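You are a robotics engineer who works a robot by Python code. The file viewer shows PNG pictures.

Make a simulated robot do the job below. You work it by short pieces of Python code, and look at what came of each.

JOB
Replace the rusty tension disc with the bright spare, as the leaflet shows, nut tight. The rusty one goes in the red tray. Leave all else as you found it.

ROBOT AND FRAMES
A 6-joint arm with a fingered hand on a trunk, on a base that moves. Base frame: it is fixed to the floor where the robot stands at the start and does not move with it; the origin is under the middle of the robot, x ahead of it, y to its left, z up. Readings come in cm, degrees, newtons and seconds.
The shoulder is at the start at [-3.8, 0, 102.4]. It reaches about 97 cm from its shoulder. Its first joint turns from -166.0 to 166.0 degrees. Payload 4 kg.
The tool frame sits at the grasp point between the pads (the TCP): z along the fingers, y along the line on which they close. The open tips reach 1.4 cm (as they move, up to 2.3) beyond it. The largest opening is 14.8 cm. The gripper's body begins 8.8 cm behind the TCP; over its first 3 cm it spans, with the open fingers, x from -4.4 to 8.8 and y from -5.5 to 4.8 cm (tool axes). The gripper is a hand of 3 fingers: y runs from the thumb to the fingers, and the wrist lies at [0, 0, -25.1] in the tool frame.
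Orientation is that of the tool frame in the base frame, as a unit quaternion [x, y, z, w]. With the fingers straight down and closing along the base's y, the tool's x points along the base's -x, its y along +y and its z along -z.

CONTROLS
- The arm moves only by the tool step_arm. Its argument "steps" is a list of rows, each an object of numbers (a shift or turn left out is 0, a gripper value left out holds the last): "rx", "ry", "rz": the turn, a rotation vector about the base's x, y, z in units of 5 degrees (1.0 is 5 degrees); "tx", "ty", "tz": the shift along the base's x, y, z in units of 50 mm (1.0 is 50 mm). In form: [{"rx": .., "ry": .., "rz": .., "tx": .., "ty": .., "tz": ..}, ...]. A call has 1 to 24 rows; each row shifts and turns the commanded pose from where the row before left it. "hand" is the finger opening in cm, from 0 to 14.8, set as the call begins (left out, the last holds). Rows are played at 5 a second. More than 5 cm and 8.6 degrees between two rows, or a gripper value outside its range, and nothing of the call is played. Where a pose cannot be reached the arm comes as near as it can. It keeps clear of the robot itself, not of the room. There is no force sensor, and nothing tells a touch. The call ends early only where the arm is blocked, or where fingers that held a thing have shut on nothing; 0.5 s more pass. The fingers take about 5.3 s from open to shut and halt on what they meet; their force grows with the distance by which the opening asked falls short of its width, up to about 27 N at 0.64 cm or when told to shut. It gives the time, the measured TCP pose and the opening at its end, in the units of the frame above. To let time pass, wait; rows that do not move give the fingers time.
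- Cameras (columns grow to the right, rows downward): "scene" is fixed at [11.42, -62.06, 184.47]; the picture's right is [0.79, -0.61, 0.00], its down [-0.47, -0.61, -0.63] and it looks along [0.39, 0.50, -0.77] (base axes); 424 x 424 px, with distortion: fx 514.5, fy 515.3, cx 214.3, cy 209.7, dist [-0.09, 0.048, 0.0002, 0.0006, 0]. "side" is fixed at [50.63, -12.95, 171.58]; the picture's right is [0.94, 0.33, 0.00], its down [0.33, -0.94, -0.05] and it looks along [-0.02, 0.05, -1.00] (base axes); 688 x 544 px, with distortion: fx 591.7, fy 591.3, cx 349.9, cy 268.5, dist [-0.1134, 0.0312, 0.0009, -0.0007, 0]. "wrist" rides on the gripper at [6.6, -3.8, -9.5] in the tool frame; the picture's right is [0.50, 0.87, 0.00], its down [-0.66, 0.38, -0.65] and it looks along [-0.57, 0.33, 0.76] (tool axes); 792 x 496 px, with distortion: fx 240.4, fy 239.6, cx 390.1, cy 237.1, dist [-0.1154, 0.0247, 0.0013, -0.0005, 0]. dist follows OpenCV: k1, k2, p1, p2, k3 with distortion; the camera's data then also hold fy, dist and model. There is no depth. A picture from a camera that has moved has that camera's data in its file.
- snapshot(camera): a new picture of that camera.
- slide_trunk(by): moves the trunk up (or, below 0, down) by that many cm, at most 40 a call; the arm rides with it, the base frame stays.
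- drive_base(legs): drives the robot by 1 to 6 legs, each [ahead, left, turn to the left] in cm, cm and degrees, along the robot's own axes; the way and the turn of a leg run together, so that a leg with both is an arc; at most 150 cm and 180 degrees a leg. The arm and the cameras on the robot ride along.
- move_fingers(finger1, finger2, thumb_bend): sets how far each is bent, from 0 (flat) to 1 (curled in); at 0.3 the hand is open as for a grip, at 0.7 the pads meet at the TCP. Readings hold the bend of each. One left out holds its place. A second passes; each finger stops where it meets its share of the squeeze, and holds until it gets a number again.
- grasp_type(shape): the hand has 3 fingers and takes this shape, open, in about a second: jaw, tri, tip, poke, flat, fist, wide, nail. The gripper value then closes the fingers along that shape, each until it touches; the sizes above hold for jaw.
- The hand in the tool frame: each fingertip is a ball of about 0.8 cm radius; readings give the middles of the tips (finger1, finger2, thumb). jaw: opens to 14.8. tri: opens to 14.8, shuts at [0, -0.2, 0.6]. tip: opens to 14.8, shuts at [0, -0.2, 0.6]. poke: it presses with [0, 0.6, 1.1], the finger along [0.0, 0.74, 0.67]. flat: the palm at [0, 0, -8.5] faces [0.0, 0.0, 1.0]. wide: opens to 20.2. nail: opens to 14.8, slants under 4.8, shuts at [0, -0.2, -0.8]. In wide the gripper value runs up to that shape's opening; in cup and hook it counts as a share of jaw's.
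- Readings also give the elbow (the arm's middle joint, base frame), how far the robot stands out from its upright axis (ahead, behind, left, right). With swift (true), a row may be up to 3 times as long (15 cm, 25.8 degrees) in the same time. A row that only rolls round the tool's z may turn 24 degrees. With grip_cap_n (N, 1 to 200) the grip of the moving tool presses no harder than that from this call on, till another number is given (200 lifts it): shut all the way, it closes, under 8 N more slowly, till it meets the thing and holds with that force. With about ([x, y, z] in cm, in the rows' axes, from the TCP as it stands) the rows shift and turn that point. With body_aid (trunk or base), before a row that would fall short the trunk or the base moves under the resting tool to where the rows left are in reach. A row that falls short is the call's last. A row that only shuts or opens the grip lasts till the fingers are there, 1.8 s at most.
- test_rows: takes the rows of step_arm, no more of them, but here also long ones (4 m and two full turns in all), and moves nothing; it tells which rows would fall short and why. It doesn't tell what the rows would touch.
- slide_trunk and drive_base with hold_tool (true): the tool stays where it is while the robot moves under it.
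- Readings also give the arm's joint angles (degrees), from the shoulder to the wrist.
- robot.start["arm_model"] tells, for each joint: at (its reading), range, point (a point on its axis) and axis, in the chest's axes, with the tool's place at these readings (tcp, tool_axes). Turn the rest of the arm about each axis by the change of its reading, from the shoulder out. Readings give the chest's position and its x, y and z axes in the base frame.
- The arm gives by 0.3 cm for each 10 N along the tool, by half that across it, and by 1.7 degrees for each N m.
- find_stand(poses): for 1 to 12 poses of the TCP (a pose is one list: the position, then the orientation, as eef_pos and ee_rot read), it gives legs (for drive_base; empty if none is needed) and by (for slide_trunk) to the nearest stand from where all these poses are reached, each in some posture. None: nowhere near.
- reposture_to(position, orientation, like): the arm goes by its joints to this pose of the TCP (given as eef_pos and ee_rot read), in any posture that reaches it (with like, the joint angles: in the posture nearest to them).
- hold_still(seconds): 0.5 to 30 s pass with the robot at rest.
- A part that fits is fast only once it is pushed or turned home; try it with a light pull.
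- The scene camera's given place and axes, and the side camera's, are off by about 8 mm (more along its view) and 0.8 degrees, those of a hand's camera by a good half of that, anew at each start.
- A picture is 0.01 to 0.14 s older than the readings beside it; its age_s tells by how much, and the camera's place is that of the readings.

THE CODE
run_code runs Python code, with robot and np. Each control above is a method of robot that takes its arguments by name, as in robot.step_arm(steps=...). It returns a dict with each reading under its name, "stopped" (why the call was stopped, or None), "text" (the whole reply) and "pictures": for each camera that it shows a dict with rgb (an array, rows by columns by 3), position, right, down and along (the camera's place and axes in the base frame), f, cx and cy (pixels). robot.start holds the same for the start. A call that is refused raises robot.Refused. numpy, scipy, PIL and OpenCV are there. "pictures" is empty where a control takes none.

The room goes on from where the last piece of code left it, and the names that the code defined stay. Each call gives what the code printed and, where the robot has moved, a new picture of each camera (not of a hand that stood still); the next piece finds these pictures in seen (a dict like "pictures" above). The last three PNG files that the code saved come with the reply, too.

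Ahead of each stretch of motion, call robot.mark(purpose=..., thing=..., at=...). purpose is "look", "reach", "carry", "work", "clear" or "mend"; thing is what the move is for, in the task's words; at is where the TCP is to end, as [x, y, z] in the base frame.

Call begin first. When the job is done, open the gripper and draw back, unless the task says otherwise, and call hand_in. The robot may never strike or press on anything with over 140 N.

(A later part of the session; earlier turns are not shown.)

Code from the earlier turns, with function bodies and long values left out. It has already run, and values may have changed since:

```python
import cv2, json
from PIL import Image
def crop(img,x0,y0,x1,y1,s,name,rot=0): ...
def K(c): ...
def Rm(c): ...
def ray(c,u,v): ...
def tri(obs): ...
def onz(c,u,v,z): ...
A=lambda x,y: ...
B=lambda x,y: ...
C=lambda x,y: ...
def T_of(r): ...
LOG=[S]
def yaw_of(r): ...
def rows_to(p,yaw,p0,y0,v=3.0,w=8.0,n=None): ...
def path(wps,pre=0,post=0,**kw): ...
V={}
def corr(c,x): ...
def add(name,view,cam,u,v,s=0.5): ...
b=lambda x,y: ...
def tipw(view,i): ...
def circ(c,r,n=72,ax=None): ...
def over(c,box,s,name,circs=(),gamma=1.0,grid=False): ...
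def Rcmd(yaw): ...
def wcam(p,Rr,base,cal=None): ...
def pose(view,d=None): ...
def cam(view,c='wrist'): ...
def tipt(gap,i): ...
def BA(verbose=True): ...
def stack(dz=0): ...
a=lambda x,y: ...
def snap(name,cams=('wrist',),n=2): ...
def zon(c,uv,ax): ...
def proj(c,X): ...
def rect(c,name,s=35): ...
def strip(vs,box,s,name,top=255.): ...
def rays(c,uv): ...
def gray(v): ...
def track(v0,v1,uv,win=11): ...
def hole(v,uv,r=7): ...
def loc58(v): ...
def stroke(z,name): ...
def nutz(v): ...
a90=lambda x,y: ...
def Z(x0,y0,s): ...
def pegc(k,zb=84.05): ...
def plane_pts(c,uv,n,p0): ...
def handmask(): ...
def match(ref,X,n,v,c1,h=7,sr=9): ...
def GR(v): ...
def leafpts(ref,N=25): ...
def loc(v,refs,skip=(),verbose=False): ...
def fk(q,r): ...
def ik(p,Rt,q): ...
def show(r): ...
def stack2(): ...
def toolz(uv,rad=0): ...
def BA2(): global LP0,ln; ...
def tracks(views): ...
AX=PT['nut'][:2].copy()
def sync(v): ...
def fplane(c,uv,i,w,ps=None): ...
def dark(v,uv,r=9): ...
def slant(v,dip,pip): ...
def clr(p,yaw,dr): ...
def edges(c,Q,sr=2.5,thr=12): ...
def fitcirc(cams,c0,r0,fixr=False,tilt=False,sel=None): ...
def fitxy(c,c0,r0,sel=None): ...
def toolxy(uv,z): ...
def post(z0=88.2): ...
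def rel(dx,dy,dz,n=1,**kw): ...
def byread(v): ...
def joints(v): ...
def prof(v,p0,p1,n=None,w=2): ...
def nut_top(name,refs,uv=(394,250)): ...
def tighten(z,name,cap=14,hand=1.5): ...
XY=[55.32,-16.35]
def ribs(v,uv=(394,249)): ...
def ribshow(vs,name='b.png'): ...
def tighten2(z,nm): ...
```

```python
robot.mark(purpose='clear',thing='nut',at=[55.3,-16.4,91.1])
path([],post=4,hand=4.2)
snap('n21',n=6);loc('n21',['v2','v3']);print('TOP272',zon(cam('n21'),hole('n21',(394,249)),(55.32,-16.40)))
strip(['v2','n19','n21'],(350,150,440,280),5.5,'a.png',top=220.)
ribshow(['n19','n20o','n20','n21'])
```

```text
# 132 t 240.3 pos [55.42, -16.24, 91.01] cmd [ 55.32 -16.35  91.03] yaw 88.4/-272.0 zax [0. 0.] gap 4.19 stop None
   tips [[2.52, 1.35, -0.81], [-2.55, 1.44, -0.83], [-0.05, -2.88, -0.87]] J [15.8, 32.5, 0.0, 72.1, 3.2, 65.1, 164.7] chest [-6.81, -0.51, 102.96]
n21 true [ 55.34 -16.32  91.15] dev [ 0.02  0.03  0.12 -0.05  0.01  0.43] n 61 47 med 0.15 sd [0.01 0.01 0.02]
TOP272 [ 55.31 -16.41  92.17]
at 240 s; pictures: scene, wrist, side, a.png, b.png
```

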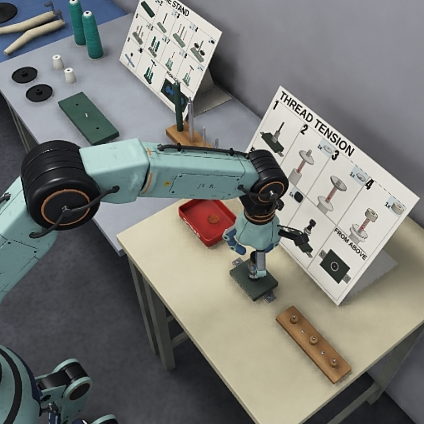

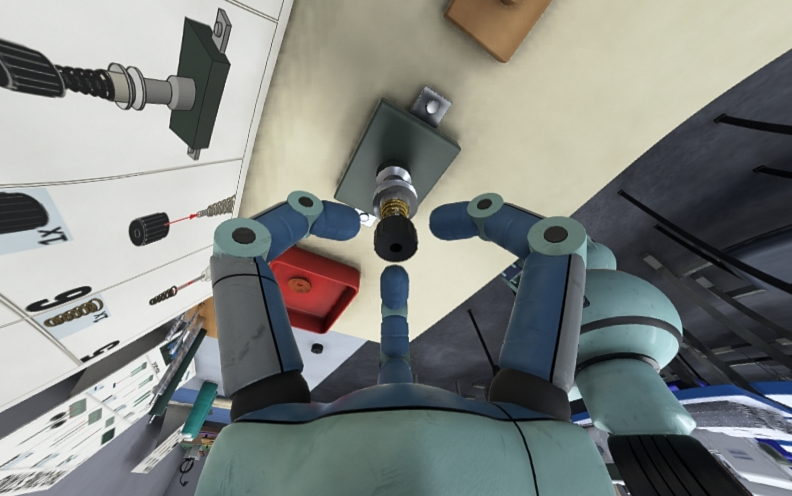

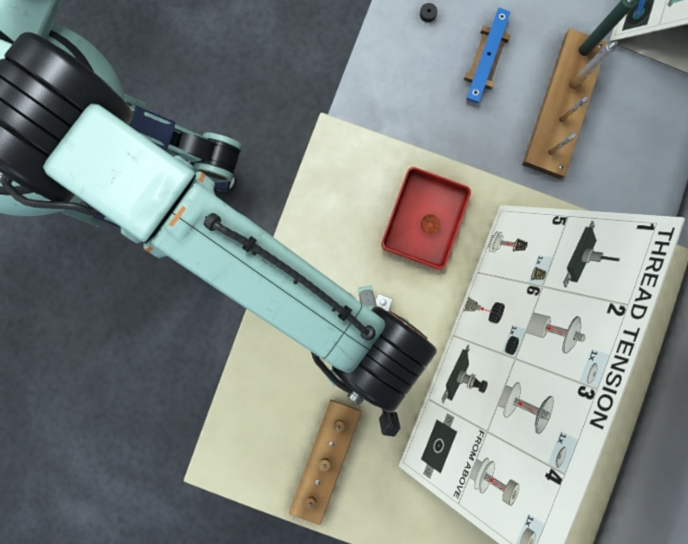

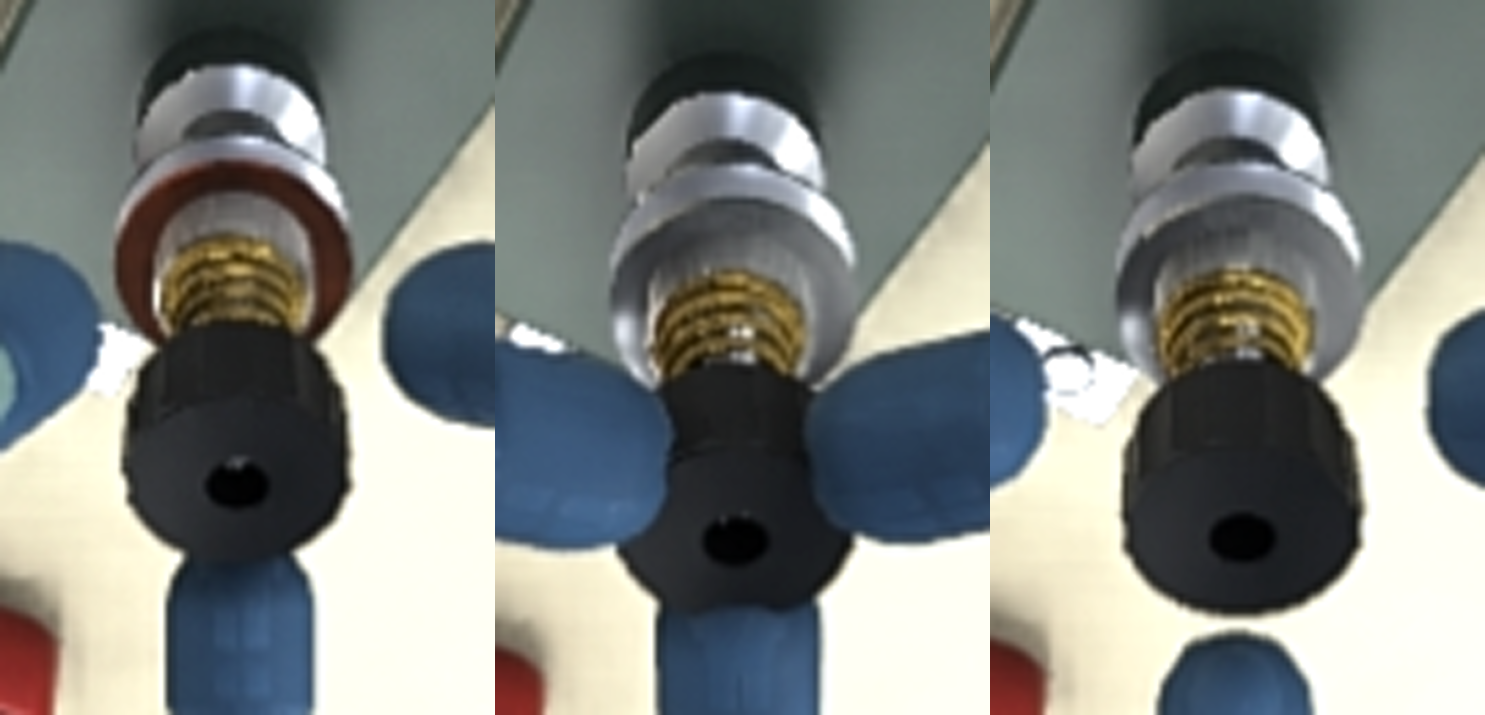

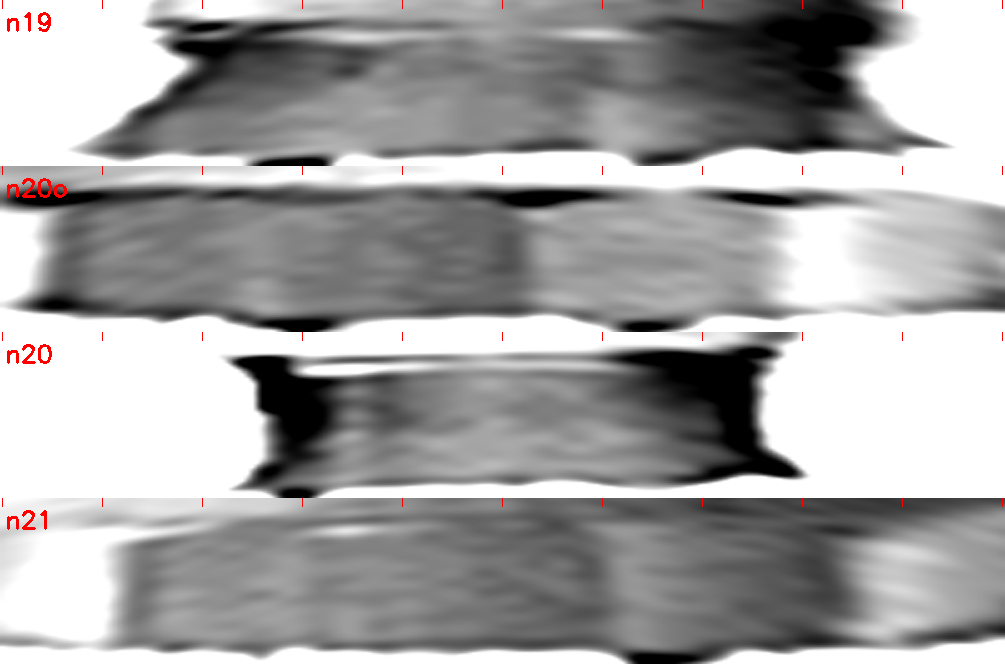

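```python
robot.mark(purpose='clear',thing='nut',at=[45.0,-16.0,105.0])
path([{'p':[*XY,94.0],'n':2},{'p':[54.0,-16.3,98.0],'n':2},{'p':[50.0,-16.2,102.5],'n':2},{'p':[45.0,-16.0,105.0],'n':3}],post=1)
snap('f1',('wrist','scene','side'),n=6)
s=V['f1']['scene']['rgb'];s0=robot.start['pictures']['scene']['rgb']
d=V['f1']['side']['rgb'];d0=robot.start['pictures']['side']['rgb']
Image.fromarray(np.hstack([cv2.resize(q,None,fx=2,fy=2,interpolation=cv2.INTER_CUBIC) for q in (s0,s)])).save('a.png')
Image.fromarray(np.hstack([d0,d])).save('b.png')
Image.fromarray(np.hstack([cv2.resize(q[245:310,222:287],None,fx=11,fy=11,interpolation=cv2.INTER_CUBIC) for q in (s0,s)])).save('c.png')
```

```text
# 133 t 242.7 pos [45.14, -16.12, 104.78] cmd [ 45. -16. 105.] yaw 88.4/-272.0 zax [0. 0.] gap 4.19 stop None
   tips [[2.52, 1.35, -0.81], [-2.55, 1.44, -0.83], [-0.05, -2.88, -0.87]] J [19.9, 10.8, 0.0, 85.2, 3.8, 73.8, 161.0] chest [-6.79, -0.51, 102.97]
at 243 s; pictures: scene, wrist, side, a.png, b.png, c.png
```

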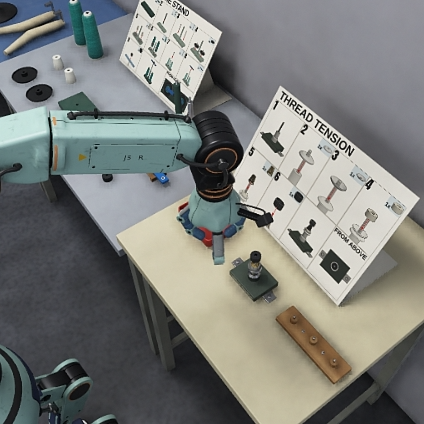

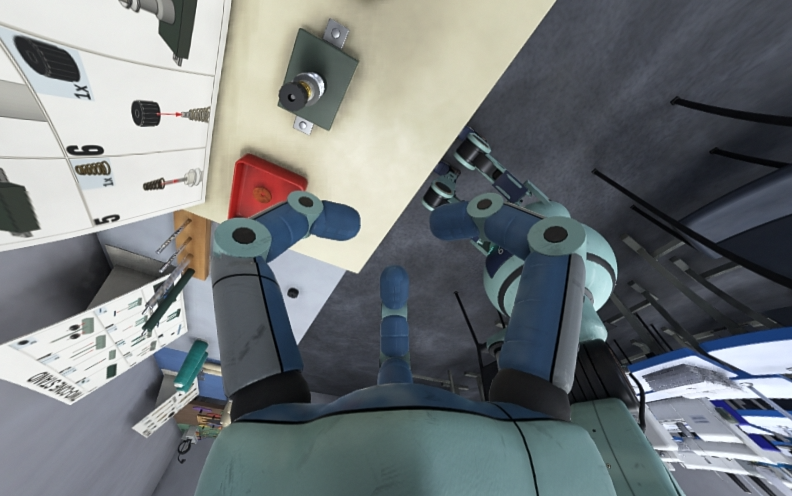

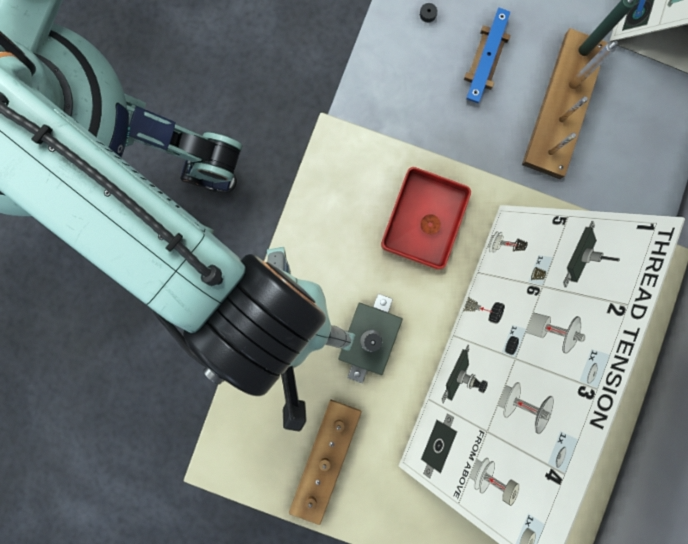

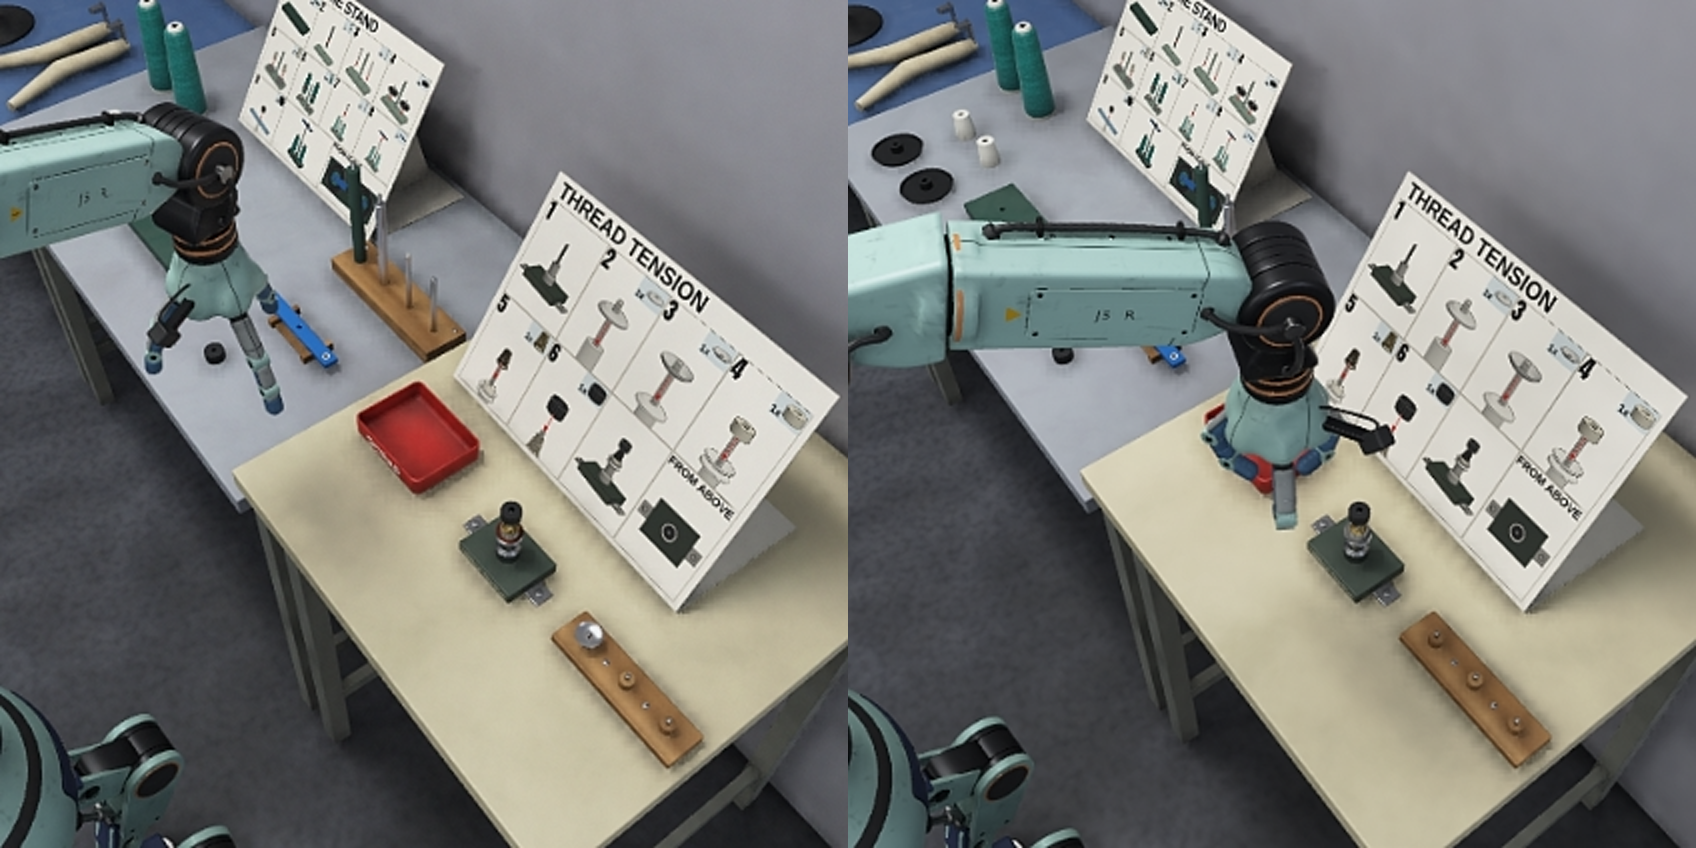

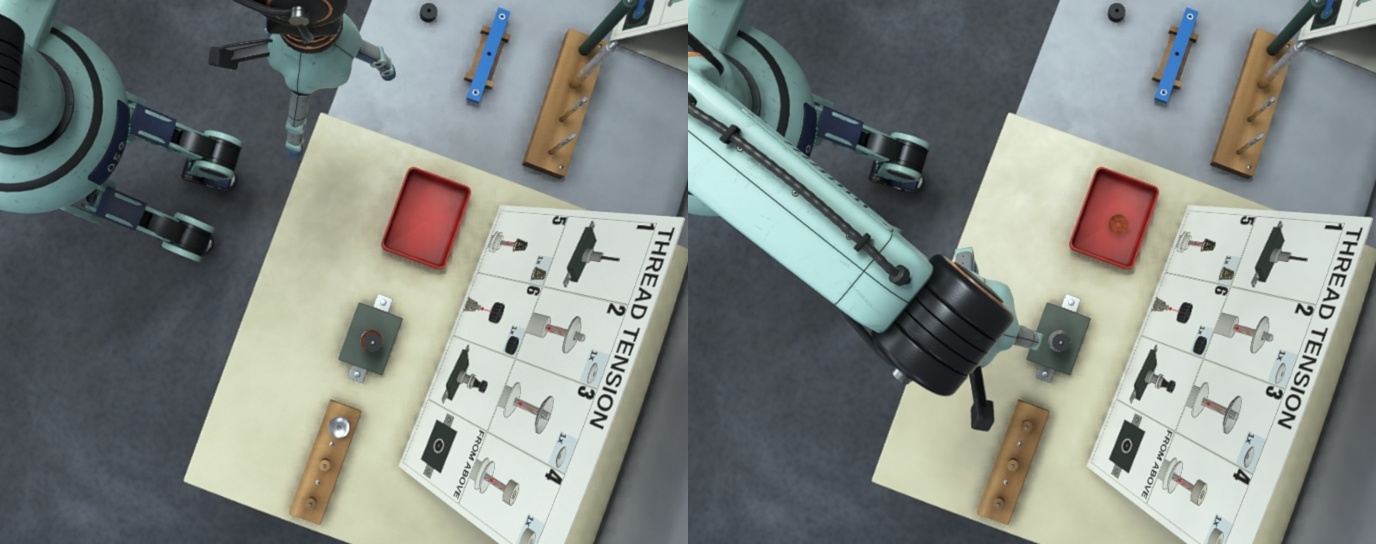

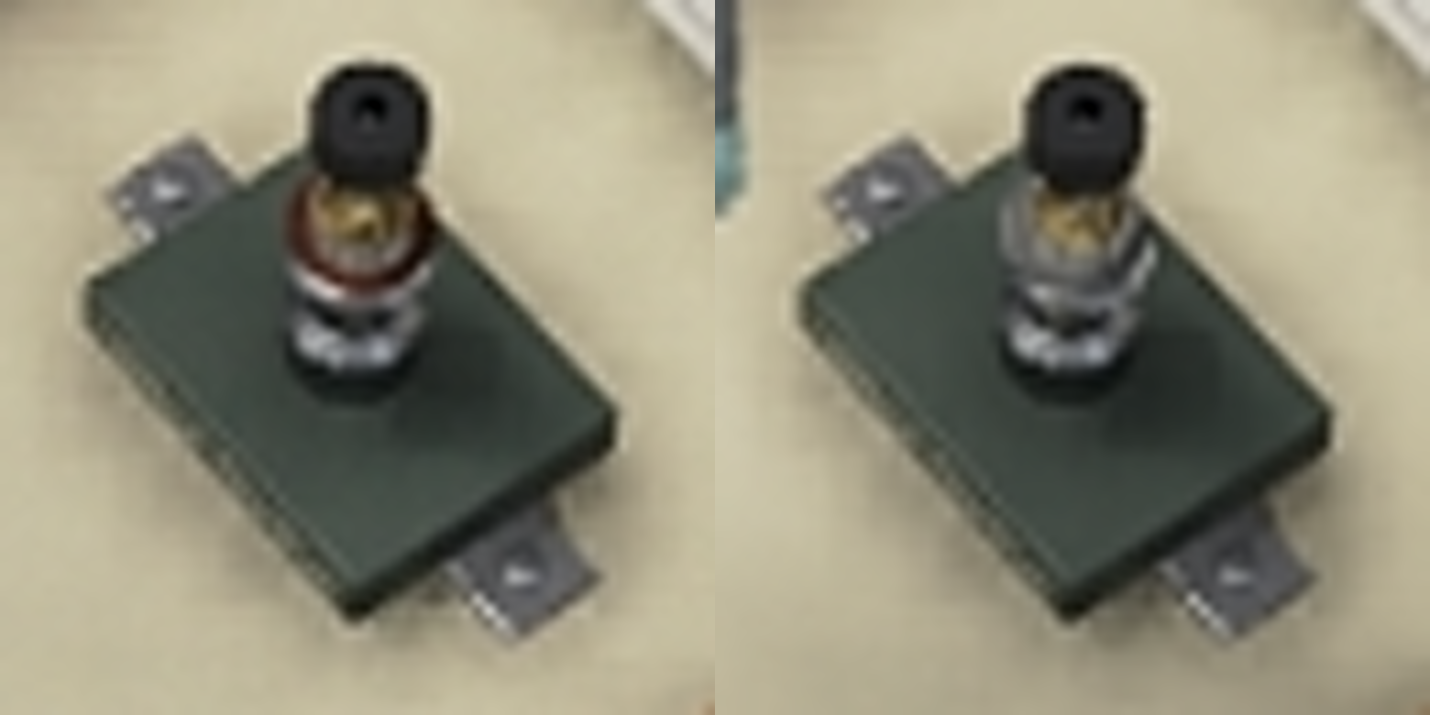

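Request:
hand_in()

```text
Handed in.
```

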